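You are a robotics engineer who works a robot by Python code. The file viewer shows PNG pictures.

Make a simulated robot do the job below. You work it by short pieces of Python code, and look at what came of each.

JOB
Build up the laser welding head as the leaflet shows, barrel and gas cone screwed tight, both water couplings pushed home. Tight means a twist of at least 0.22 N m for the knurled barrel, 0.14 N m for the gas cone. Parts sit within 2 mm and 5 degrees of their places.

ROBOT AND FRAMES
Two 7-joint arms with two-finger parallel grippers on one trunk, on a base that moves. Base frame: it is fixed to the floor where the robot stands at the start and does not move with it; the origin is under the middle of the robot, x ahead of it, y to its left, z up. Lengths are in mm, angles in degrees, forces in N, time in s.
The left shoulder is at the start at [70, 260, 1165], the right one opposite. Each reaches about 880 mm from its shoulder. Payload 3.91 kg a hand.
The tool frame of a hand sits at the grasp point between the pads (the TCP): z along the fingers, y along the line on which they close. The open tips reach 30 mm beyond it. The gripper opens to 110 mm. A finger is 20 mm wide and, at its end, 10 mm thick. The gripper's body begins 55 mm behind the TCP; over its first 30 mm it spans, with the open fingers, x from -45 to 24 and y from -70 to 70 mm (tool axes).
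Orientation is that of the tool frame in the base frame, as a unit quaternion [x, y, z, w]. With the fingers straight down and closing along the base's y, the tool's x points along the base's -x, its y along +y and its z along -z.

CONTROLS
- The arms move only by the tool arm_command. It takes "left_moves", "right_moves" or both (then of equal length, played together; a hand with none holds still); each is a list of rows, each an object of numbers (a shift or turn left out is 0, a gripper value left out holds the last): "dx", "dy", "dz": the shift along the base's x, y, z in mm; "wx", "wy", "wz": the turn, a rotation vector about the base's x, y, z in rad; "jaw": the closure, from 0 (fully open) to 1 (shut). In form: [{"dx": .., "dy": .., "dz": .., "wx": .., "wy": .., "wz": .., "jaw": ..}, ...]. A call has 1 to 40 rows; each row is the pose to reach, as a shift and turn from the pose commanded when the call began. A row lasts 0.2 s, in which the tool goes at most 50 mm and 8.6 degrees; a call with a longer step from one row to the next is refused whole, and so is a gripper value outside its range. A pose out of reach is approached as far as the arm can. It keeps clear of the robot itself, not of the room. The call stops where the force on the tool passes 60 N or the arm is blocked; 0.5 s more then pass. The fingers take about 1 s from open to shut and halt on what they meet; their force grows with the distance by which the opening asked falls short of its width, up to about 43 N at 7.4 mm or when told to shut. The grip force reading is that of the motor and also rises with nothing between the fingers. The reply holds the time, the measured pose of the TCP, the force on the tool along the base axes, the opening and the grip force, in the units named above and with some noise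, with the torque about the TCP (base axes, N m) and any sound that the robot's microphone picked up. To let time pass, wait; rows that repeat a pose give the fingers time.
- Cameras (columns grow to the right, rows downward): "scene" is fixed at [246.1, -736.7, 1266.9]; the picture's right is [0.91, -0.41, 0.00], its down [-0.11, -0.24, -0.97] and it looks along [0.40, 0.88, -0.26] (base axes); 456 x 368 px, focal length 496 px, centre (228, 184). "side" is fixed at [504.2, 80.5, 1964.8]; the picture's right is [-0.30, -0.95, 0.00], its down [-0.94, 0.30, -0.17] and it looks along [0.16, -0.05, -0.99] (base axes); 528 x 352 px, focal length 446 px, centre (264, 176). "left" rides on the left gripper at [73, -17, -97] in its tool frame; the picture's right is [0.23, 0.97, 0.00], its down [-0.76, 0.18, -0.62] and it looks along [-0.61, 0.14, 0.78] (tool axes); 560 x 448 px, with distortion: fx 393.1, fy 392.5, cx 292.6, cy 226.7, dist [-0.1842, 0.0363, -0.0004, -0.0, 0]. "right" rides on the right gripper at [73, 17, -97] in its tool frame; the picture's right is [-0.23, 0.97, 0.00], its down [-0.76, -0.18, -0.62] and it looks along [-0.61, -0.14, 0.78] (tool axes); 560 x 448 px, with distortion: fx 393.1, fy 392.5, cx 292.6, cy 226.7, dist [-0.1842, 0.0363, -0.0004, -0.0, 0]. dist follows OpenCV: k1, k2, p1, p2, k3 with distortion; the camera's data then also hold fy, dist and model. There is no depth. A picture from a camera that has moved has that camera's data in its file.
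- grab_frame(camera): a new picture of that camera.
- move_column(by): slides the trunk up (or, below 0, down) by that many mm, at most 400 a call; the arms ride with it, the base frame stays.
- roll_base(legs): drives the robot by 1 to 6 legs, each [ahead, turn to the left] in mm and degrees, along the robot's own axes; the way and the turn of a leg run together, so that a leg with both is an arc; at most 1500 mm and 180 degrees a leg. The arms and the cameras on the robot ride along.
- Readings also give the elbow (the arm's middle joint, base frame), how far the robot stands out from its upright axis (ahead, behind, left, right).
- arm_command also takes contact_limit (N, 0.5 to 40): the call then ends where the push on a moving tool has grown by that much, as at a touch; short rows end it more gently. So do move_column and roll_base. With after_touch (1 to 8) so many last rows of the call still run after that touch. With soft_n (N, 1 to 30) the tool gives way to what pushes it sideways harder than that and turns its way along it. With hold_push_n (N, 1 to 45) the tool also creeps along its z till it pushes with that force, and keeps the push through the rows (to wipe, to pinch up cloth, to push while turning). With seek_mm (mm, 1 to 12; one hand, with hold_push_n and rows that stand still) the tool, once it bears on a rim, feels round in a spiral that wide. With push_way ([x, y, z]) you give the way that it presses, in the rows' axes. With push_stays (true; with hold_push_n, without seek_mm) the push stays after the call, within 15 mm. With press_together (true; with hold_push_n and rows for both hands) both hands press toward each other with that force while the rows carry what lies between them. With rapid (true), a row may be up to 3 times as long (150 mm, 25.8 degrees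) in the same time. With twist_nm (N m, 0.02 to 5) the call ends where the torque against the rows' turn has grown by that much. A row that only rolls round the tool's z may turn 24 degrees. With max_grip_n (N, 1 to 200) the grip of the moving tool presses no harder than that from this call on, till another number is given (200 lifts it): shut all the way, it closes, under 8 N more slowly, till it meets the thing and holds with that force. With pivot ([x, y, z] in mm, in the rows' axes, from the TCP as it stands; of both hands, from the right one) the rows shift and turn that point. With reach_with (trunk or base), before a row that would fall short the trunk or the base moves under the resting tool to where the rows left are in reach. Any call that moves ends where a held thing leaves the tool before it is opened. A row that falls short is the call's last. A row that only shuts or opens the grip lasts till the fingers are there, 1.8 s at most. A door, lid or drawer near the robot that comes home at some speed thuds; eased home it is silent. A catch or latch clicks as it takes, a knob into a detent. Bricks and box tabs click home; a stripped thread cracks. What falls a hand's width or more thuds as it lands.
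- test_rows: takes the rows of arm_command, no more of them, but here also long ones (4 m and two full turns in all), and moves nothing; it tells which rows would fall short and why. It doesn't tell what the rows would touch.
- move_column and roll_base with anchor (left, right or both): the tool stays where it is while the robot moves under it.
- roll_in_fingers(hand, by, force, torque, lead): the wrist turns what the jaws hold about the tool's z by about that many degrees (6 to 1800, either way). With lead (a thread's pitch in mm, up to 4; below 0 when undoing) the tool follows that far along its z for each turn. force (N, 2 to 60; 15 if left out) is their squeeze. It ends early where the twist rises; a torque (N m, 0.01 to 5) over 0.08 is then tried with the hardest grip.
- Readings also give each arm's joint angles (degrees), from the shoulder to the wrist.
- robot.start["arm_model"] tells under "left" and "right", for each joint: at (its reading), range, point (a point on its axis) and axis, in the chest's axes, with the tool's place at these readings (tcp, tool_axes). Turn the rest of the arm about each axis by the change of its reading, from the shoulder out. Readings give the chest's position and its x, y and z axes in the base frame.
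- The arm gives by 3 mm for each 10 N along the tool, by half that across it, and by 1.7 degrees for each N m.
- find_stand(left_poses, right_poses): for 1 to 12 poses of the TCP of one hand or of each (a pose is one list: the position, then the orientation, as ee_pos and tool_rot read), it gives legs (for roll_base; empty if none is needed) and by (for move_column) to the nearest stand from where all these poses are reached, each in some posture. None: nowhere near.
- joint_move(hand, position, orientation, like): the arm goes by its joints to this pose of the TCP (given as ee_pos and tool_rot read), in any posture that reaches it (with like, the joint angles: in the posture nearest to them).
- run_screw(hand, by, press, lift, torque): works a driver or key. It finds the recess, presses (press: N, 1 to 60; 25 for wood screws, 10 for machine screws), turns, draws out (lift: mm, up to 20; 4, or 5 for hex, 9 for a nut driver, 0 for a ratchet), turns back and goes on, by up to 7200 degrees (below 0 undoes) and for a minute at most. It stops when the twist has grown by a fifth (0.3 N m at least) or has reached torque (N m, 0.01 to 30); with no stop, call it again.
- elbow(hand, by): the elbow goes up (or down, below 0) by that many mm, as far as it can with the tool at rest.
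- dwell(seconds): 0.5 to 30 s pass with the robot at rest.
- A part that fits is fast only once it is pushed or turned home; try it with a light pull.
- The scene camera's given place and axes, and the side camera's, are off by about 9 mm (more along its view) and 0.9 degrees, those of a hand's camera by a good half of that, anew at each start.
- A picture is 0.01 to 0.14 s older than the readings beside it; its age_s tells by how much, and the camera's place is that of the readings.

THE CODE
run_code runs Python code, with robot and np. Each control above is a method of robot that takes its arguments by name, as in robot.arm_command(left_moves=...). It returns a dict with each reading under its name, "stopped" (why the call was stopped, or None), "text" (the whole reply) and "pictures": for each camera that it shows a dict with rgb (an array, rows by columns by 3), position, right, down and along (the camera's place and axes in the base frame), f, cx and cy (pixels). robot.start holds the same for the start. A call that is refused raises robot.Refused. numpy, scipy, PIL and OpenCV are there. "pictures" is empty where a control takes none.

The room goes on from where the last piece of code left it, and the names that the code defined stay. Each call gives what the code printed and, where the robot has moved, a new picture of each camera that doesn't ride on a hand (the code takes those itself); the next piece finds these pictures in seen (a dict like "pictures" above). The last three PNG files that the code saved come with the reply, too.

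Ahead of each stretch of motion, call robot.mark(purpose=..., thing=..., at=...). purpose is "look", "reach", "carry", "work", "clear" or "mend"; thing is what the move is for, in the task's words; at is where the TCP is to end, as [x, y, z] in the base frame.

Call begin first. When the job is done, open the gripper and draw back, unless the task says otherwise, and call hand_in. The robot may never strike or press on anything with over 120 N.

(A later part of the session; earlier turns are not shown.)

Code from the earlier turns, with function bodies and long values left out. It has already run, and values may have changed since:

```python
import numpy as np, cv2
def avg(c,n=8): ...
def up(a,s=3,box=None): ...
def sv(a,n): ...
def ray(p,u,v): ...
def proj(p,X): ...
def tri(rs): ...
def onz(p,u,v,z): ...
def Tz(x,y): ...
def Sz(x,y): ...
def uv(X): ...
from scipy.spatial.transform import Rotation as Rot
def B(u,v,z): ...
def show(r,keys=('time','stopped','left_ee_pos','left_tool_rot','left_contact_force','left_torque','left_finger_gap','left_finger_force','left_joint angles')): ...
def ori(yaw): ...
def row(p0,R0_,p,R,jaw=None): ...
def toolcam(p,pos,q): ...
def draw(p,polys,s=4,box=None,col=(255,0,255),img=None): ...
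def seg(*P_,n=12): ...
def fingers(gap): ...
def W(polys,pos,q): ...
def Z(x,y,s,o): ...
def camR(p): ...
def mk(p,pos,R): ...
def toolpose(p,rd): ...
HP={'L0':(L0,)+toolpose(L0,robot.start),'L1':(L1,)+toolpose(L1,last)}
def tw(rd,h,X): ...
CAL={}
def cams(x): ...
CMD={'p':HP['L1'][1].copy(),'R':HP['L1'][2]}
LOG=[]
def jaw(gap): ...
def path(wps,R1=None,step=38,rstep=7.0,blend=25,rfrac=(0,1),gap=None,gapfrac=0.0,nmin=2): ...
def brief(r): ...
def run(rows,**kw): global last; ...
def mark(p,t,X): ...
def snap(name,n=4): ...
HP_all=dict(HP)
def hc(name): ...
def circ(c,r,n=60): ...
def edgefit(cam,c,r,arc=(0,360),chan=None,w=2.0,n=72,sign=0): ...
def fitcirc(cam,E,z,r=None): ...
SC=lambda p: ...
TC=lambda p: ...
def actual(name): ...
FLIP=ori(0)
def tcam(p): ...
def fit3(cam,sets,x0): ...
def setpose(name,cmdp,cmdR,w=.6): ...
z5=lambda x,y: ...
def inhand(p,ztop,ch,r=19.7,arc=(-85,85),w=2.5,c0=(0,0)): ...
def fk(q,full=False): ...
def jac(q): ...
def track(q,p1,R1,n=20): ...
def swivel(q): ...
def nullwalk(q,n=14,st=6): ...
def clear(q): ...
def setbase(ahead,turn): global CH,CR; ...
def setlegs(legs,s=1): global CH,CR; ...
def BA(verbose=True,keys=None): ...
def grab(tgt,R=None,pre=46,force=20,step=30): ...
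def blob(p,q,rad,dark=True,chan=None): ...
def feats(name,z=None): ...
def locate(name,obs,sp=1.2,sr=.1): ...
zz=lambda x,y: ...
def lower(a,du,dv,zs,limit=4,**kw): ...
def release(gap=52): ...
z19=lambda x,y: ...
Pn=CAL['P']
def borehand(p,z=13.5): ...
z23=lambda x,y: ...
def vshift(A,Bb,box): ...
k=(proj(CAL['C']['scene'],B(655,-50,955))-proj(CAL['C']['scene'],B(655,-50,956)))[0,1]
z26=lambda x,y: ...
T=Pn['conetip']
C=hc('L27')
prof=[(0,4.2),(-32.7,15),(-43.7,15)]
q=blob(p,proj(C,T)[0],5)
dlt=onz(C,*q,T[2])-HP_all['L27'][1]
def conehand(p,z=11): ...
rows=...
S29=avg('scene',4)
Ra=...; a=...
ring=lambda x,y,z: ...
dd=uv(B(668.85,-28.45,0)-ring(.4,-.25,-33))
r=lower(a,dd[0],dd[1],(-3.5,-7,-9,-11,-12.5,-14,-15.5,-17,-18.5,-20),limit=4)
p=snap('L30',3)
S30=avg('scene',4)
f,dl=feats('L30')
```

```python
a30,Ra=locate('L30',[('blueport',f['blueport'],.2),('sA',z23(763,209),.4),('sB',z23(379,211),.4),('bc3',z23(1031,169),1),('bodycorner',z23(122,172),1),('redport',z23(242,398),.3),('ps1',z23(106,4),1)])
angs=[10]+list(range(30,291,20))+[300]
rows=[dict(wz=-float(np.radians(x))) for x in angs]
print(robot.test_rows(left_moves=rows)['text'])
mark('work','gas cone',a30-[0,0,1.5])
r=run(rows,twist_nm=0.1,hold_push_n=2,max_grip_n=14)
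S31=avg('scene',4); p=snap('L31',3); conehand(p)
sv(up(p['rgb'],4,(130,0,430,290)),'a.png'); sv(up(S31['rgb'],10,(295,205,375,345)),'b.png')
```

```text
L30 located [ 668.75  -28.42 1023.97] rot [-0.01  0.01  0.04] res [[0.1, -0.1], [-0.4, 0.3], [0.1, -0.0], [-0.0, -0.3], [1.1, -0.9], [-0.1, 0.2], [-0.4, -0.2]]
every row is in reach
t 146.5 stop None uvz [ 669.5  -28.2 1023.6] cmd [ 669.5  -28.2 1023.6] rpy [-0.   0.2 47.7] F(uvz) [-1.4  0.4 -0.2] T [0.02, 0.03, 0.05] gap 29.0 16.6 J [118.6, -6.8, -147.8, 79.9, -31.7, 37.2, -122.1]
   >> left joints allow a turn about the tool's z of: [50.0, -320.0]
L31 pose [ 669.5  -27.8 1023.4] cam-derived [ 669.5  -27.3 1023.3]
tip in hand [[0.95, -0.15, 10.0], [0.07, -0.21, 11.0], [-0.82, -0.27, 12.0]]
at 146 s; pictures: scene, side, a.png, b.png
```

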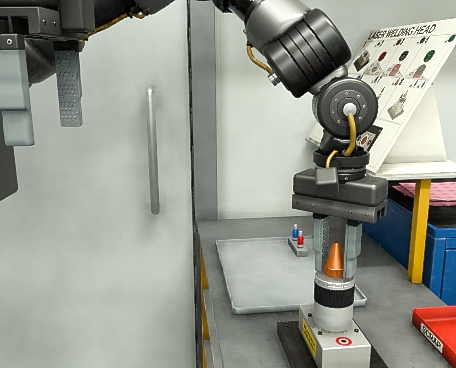

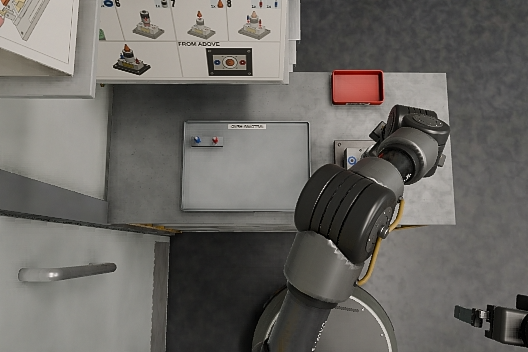

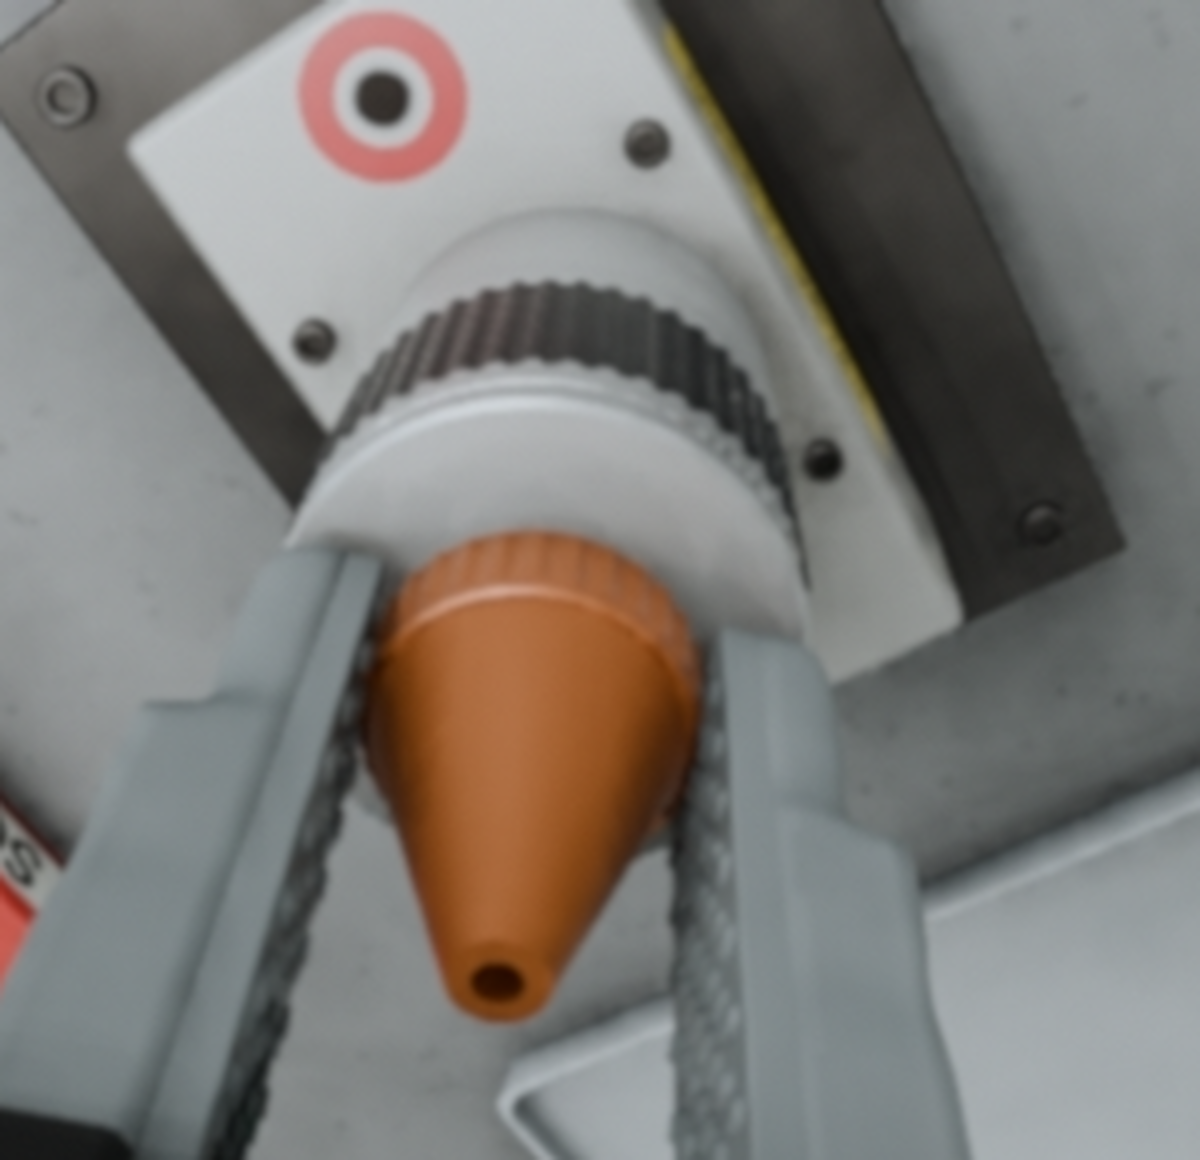

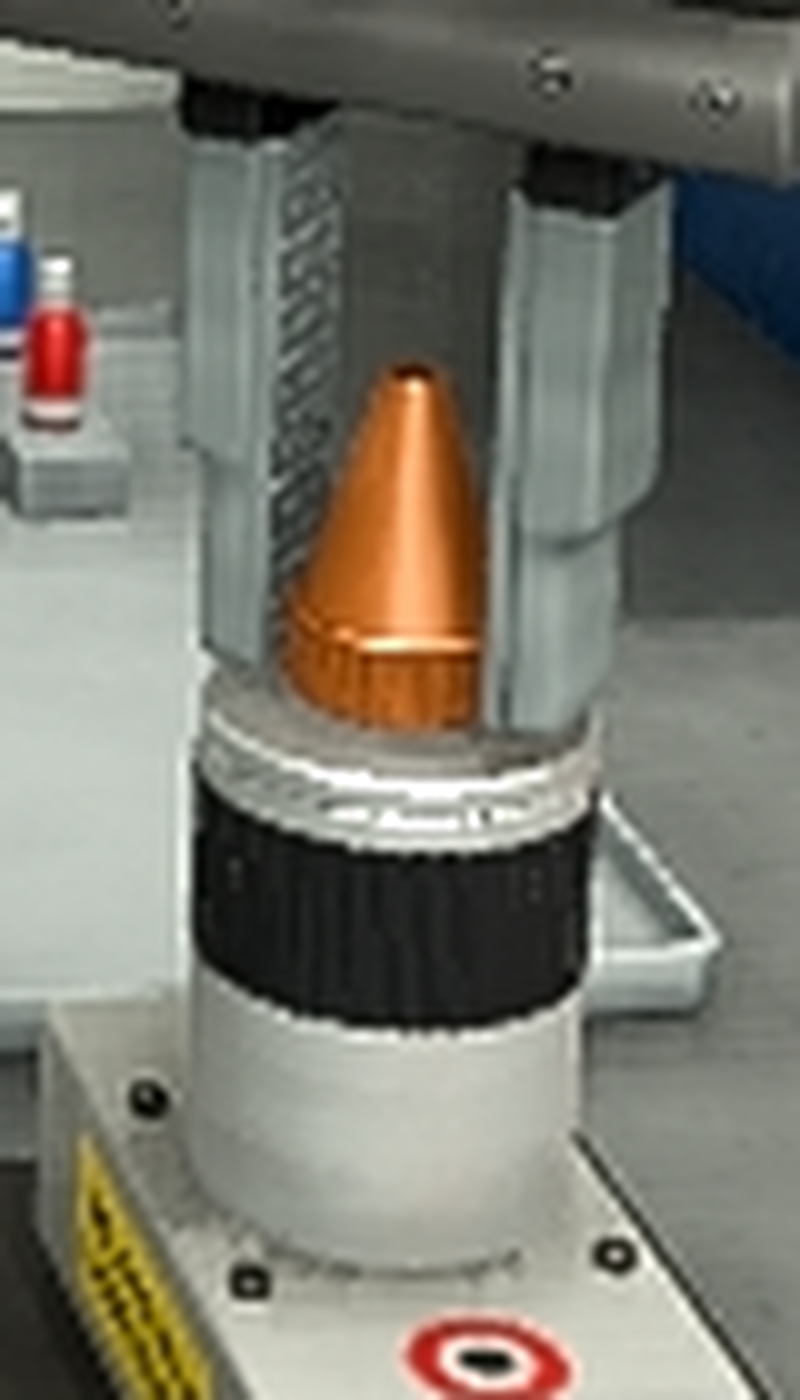

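```python
a31,Ra=locate('L31',[('redport',z23(383,98),.25),('sB',z23(647,144),.4),('sA',z23(823,459),.4),('sC',z23(314,341),.4),('bc3',z23(966,617),1),('bodycorner2',z23(125,149),1)])
print('sank',a30[2]-a31[2])
assert 0.3<a30[2]-a31[2]<1.6
mark('work','gas cone',a31-[0,0,2.3])
r=robot.roll_in_fingers(hand='left',by=1100,force=16,torque=0.21,lead=1.0); last=r
CMD['p']=np.array(r['left_ee_pos']); CMD['R']=Rot.from_quat(r['left_tool_rot']); brief(r); print(uv(np.array(r['left_elbow'])))
S32=avg('scene',4); p=snap('L32',3); conehand(p)
sv(up(p['rgb'],4,(130,0,430,290)),'a.png'); sv(up(S32['rgb'],10,(295,205,375,345)),'b.png')
```

```text
L31 located [ 669.11  -28.49 1022.89] rot [0.   0.01 0.04] res [[-0.2, 0.1], [-0.2, -0.5], [0.2, -0.2], [0.6, 0.1], [-0.7, 2.1], [0.8, -0.6]]
sank 1.0783810514423067
t 214.3 stop the twist at the wrist rose to the torque asked for uvz [ 669.5  -29.6 1019.6] cmd [ 669.5  -29.6 1019.6] rpy [   0.2    0.4 -155.7] F(uvz) [-0.2  0.4  0.6] T [0.05, 0.0, -0.01] gap 45.3 0.0 J [97.5, 3.5, -99.7, 66.4, -84.6, 10.1, 5.4]
   >> fingers rolled: 778.0
   >> strokes: 7
   >> stopped: the twist at the wrist rose to the torque asked for
[ 549.28773277  177.3809083  1299.8       ]
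L32 pose [ 669.4  -28.8 1019.3] cam-derived [ 669.2  -28.  1019. ]
tip in hand [[2.72, -0.24, 10.0], [1.81, -0.29, 11.0], [0.9, -0.35, 12.0]]
at 214 s; pictures: scene, side, a.png, b.png
```

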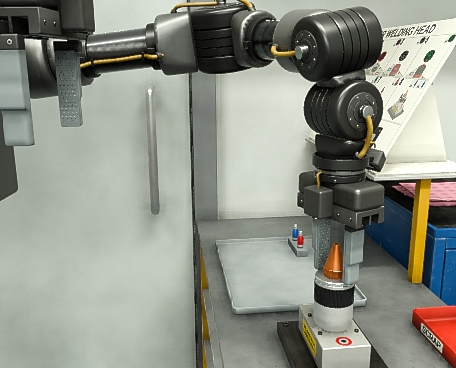

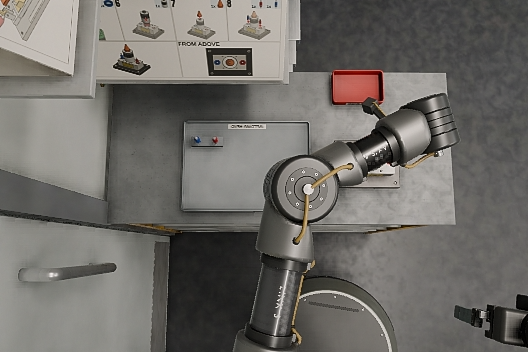

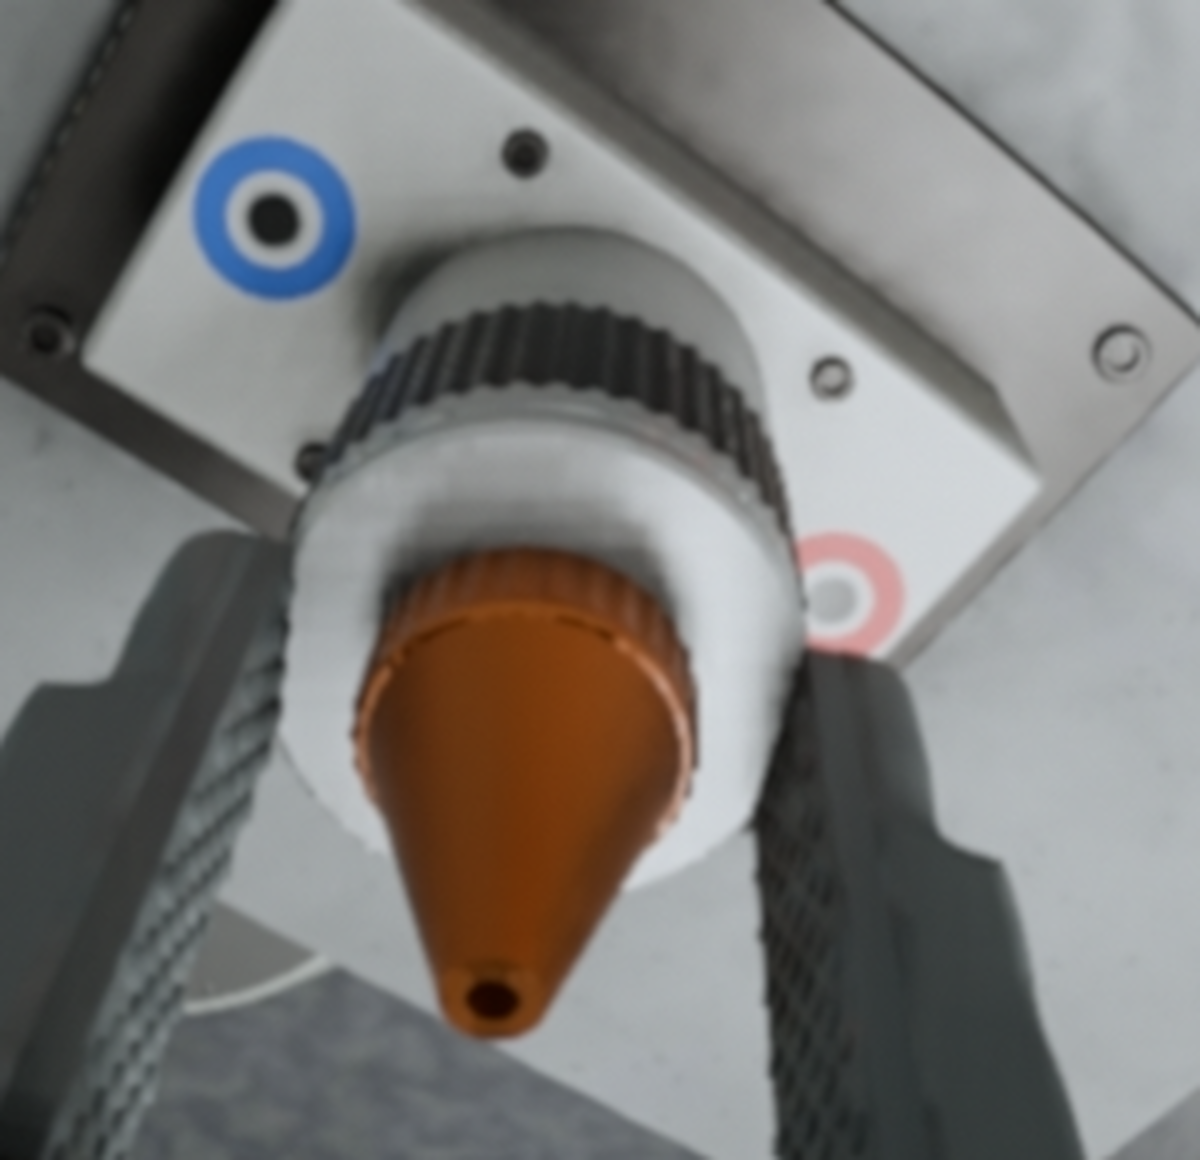

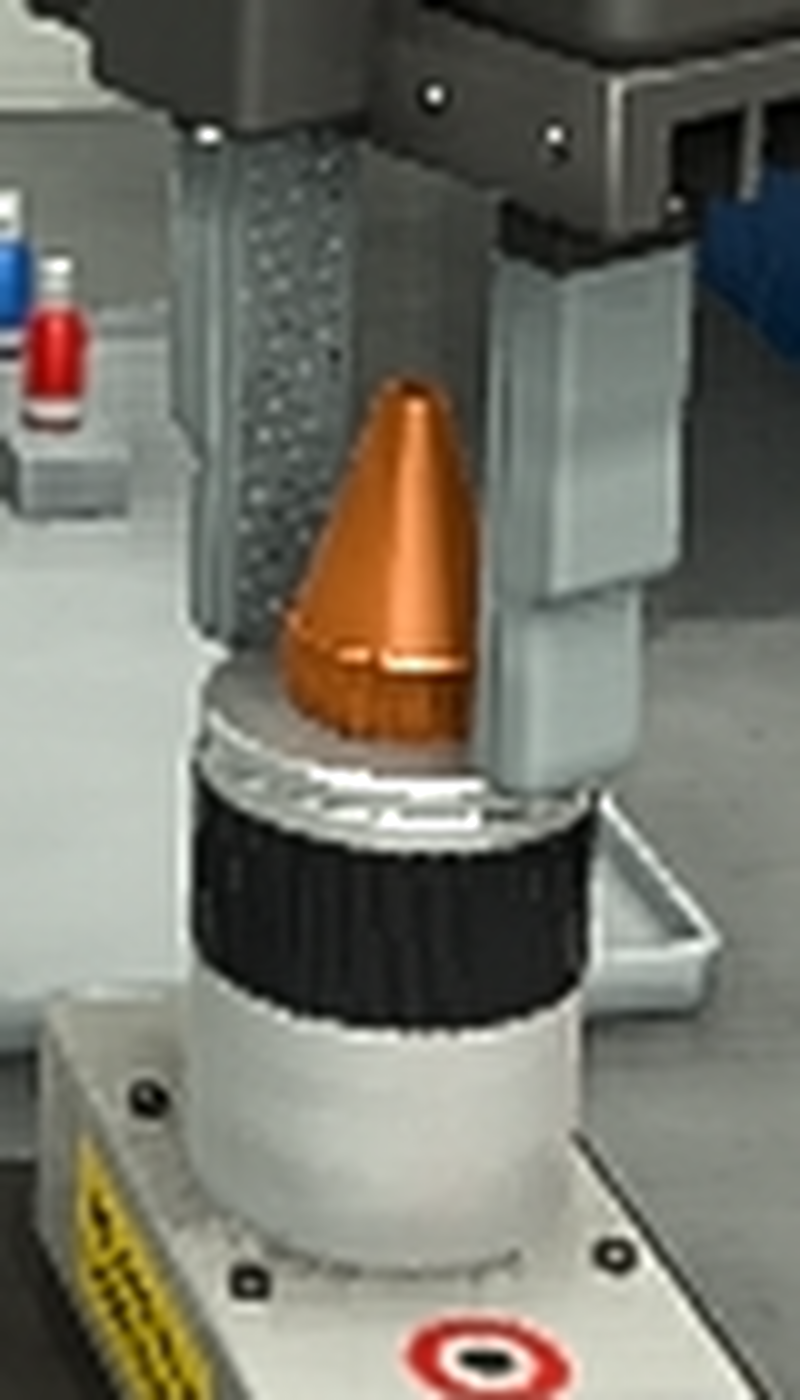

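```python
f,dl=feats('L32')
a32,Ra32=locate('L32',[('blueport',f['blueport'],.25),('sD',z23(525,153),.4),('sC',z23(832,377),.4),('redport',z23(833,598),.6),('bc3',z23(80,361),1),('bodycorner2',z23(1043,483),1)])
C=hc('L32'); q=blob(p,z23(493,998),8)
X,e=tri([ray(C,*q),ray(CAL['C']['scene'],*Z(411,386,10,(295,205)))]); print('cone tip',uv(X).round(1),e)
print([uv(onz(C,*q,z)).round(1) for z in(1031,1032,1033)])
for box in((333,241,340,250),(327,268,340,281)): c_,s_=vshift(S31,S32,box); print(c_,s_/k,'mm')
prof=[(0,3),(-2,3.8),(-10,3.8),(-10.5,4.5),(-14,6.5),(-32,6.5),(-36.5,6.5),(-38.5,6.5)]
cs=[circ(Pn[n]+[0,0,z],r_) for z,r_ in prof for n in('ccred','cblue')]
sv(np.vstack([draw(hc('L17'),cs,7,(380,30,560,130)),up(HP['L17'][0]['rgb'],7,(380,30,560,130))]),'a.png')
sv(np.hstack([draw(SC(S32),cs,20,(285,220,315,260)),up(S32['rgb'],20,(285,220,315,260))]),'b.png')
sv(np.hstack([draw(hc('L13'),cs,9,(430,160,510,250)),up(HP['L13'][0]['rgb'],9,(430,160,510,250))]),'c.png')
```

```text
port [-0.65 -0.79  0.  ] 10.14 0.03
L32 located [ 669.88  -28.   1019.47] rot [-0.02 -0.02 -0.07] res [[0.1, -0.2], [-0.3, 0.3], [0.1, 0.3], [-0.2, -0.1], [-0.4, -0.8], [0.7, 0.3]]
cone tip [ 669.2  -27.6 1032.4] [0.3, 0.3]
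[array([ 668.5,  -28.3, 1031. ]), array([ 669.2,  -27.8, 1032. ]), array([ 670. ,  -27.4, 1033. ])]
-0.9329112337205119 2.7652452513941763 mm
-0.7587080044185008 2.4771988710406165 mm
at 214 s; pictures: a.png, b.png, c.png
```

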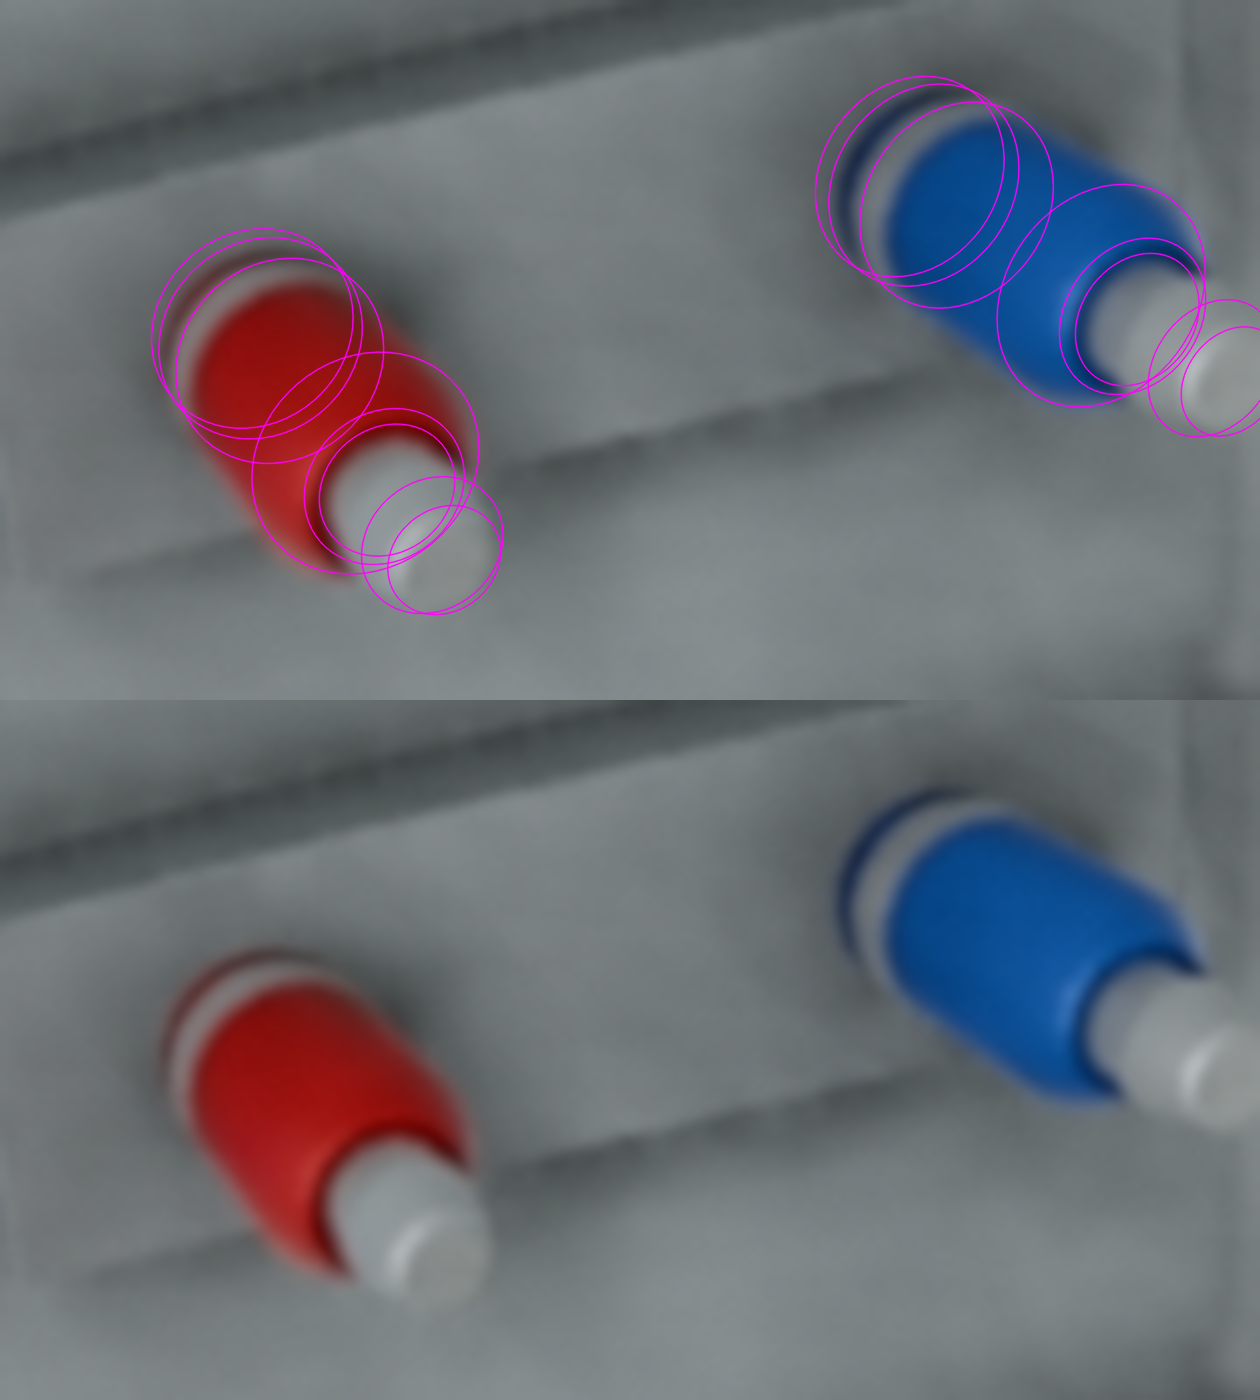

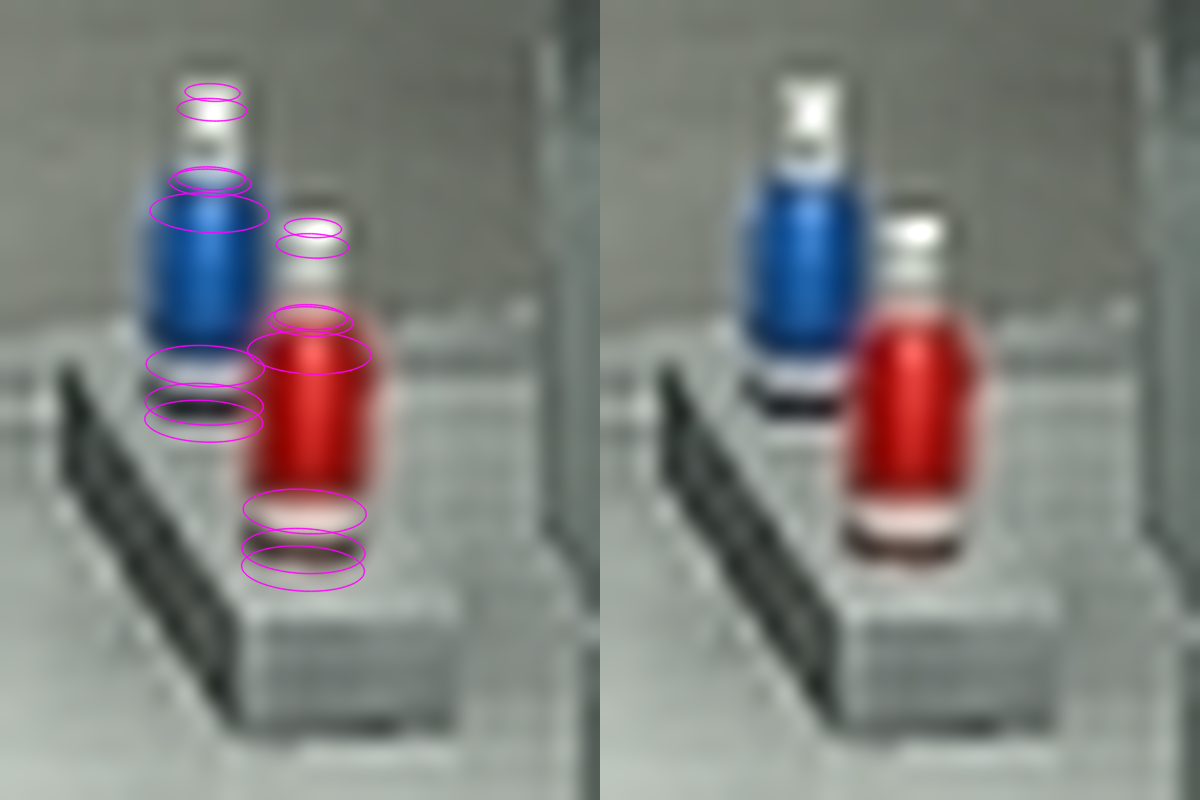

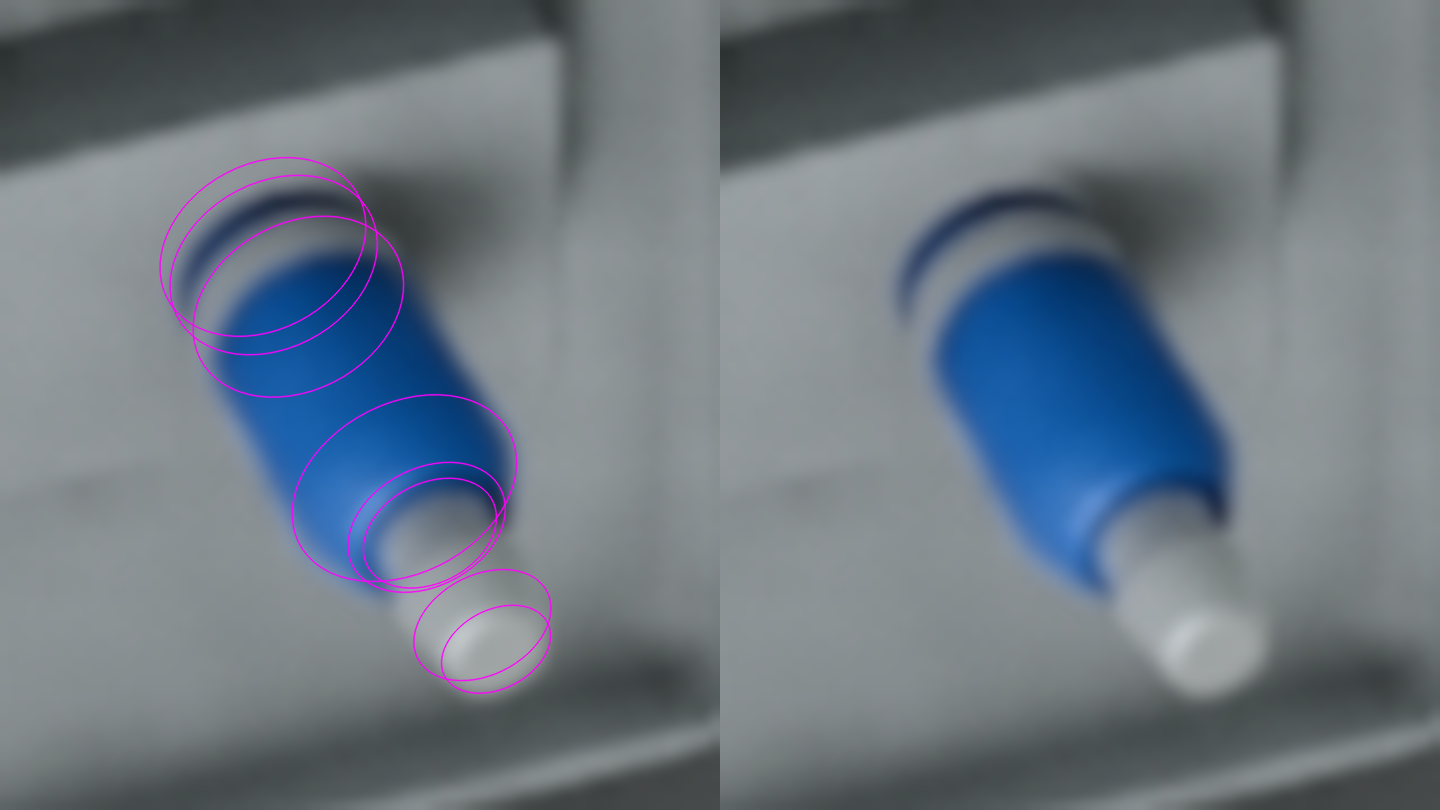

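```python
CMD['p']=a32.copy(); CMD['R']=Rot.concatenate([Ra32,CMD['R']]).mean()
Kr=Pn['ccred']
rows=path([a32+[0,0,75],B(700,200,1050),B(721,335,1000),np.r_[Kr[:2],962]],ori(-90),blend=35,step=42,gap=28,gapfrac=.25,rfrac=(.1,.6))
print(len(rows),robot.test_rows(left_moves=rows)['text'])
mark('reach','red water coupling',np.r_[Kr[:2],914])
r=run(rows); print(uv(np.array(r['left_elbow'])))
p=snap('L33',4); S33=avg('scene',3)
setpose('L33',LOG[-1][0],LOG[-1][1],.5); C=hc('L33')
prof=[(0,3),(-10,3.7),(-14,6.5),(-29.5,6.5),(-36,6.5)]
sv(np.hstack([draw(C,[circ(Kr+[0,0,z],r_) for z,r_ in prof],9,(225,80,305,180)),up(p['rgb'],9,(225,80,305,180))]),'a.png')
sv(up(p['rgb'],2),'b.png'); print(uv(HP_all['L33'][1]))
```

```text
24 every row is in reach
t 219.6 stop None uvz [722.9 349.4 961.3] cmd [723.4 349.3 962. ] rpy [ -0.    0.3 -89.8] F(uvz) [-0.3 -0.1 -0.1] T [-0.01, 0.03, 0.05] gap 27.9 0.0 J [102.7, 40.5, -127.3, 70.4, -65.7, 18.4, 39.4]
   >> left joints allow a turn about the tool's z of: [220.0, -140.0]
[ 505.5997067   417.21211223 1305.2       ]
L33 pose [723.8 349.5 961.1] cam-derived [724.8 349.6 961. ]
[723.59291907 349.39260633 961.56428578]
at 220 s; pictures: scene, side, a.png, b.png
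```

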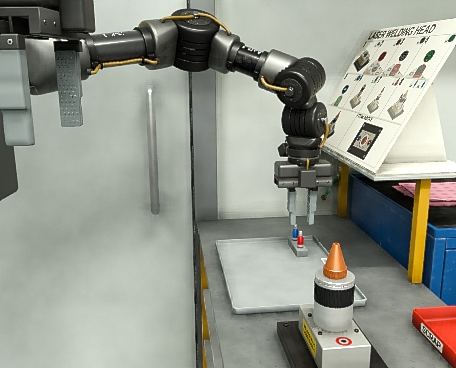

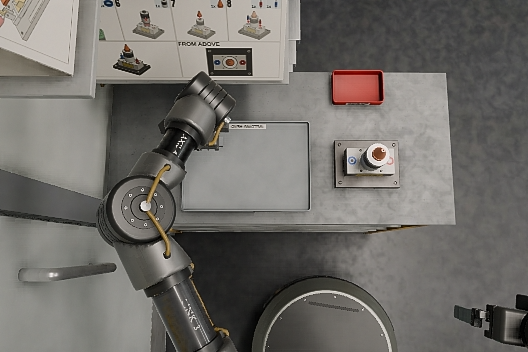

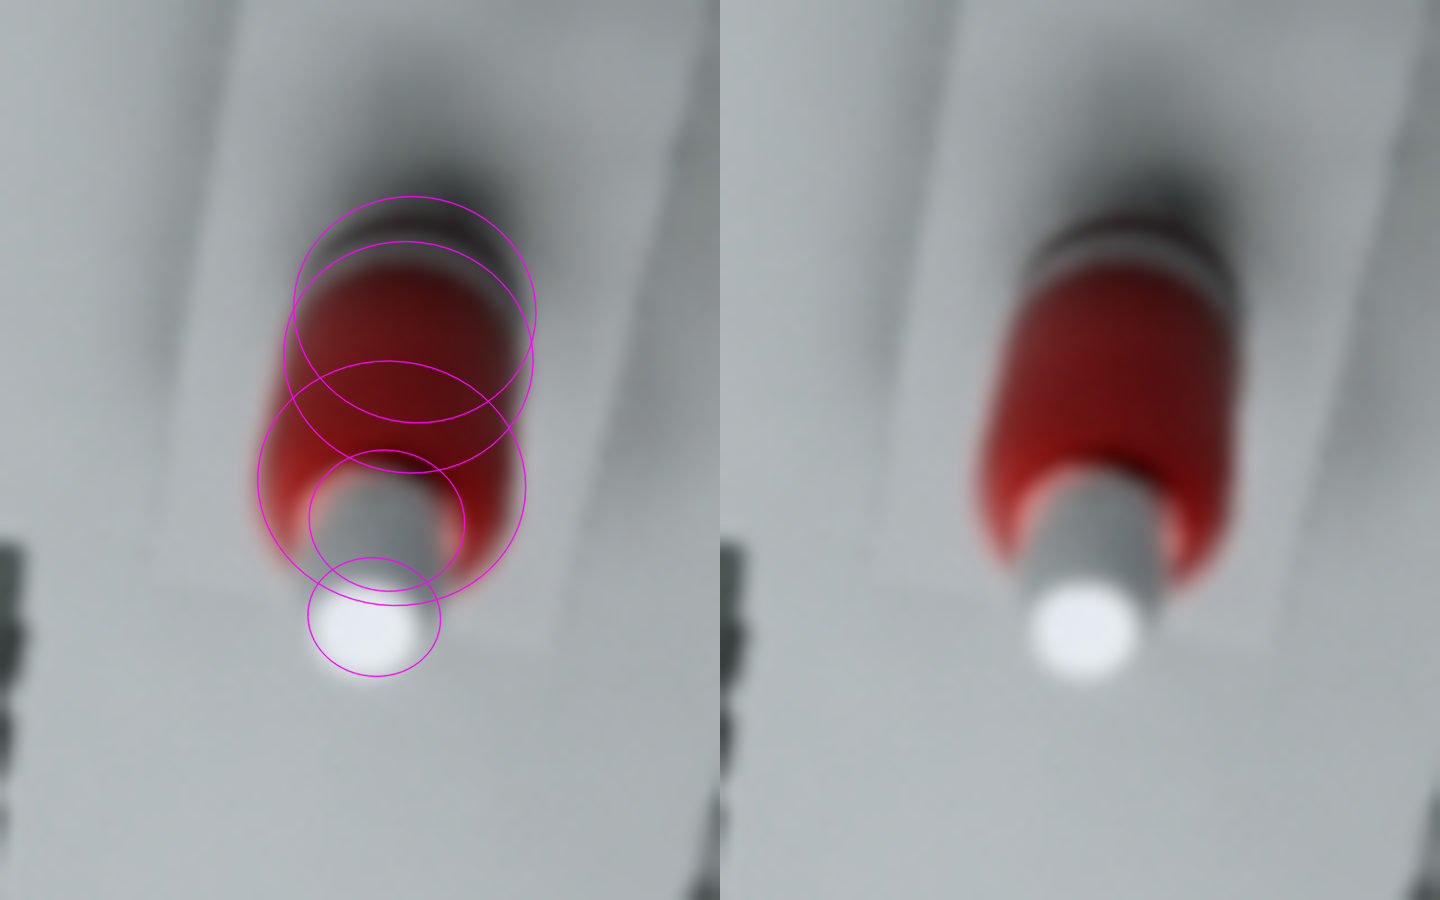

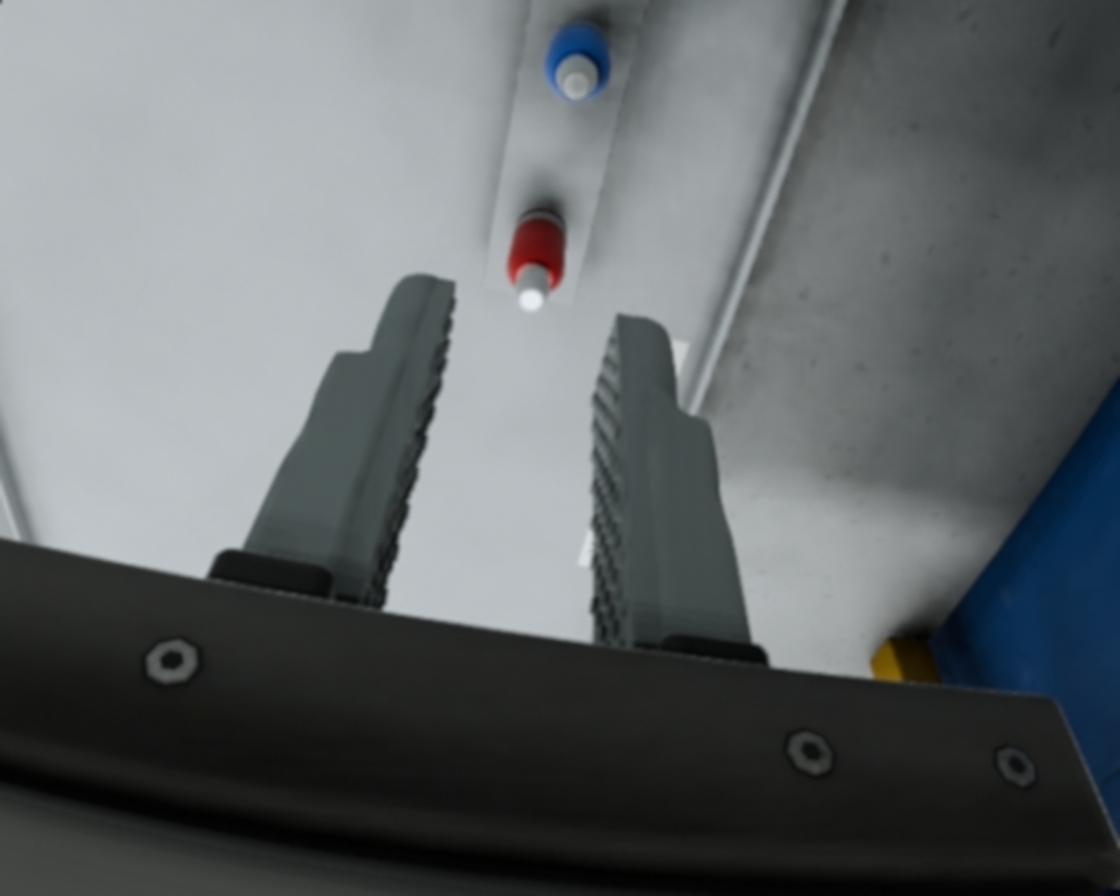

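```python
dlt=onz(C,*Z(364,631,9,(225,80)),Kr[2])-HP_all['L33'][1]; print(uv(dlt))
r=grab(np.r_[CMD['p'][:2]+dlt[:2],914.3],ori(-90),force=35,step=25)
assert 9<r['left_finger_gap']<14 and not r['stopped']
p=snap('L34',3)
sv(np.hstack([draw(tcam(p),[circ(B(0,0,-1.5+z),r_) for z,r_ in prof],8,(225,120,310,250)),up(p['rgb'],8,(225,120,310,250))]),'c.png')
RP=Pn['redport']
mark('carry','red water coupling',np.r_[RP[:2],955])
rows=path([np.r_[CMD['p'][:2],985],B(685,110,1098),np.r_[RP[:2],1104],np.r_[RP[:2],1000]],ori(-90),blend=40,step=44)
print(len(rows),robot.test_rows(left_moves=rows)['text'])
r=run(rows)
p=snap('L35',4); S35=avg('scene',6)
setpose('L35',LOG[-1][0],LOG[-1][1],.5)
sv(up(p['rgb'],4,(130,0,430,290)),'a.png'); sv(up(S35['rgb'],9,(295,195,395,360)),'b.png')
```

```text
[ -0.54303362  -0.88937004 -48.83647596]
t 221.4 stop None uvz [723.6 348.4 914.2] cmd [722.8 348.4 914.3] rpy [ -0.    0.3 -89.8] F(uvz) [-0.9  0.3 -0.9] T [-0.02, -0.01, 0.02] gap 11.6 35.5 J [95.7, 40.1, -124.0, 67.2, -63.5, 15.3, 38.1]
   >> left joints allow a turn about the tool's z of: [220.0, -140.0]
L34 pose [723.5 348.4 914.4] cam-derived [723.5 348.3 914.5]
18 every row is in reach
t 225.6 stop None uvz [669.  -73.  999.5] cmd [ 669.3  -73.1 1000. ] rpy [ -0.    0.3 -89.8] F(uvz) [-0.4  0.1  0.3] T [0.01, 0.0, 0.03] gap 11.6 35.7 J [103.6, -6.4, -121.2, 62.8, -66.4, 26.7, 79.7]
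   >> left joints allow a turn about the tool's z of: [270.0, -100.0]
L35 pose [ 669.3  -73.3 1000.4] cam-derived [ 669.5  -73.5 1001.4]
at 226 s; pictures: scene, side, c.png, a.png, b.png
```

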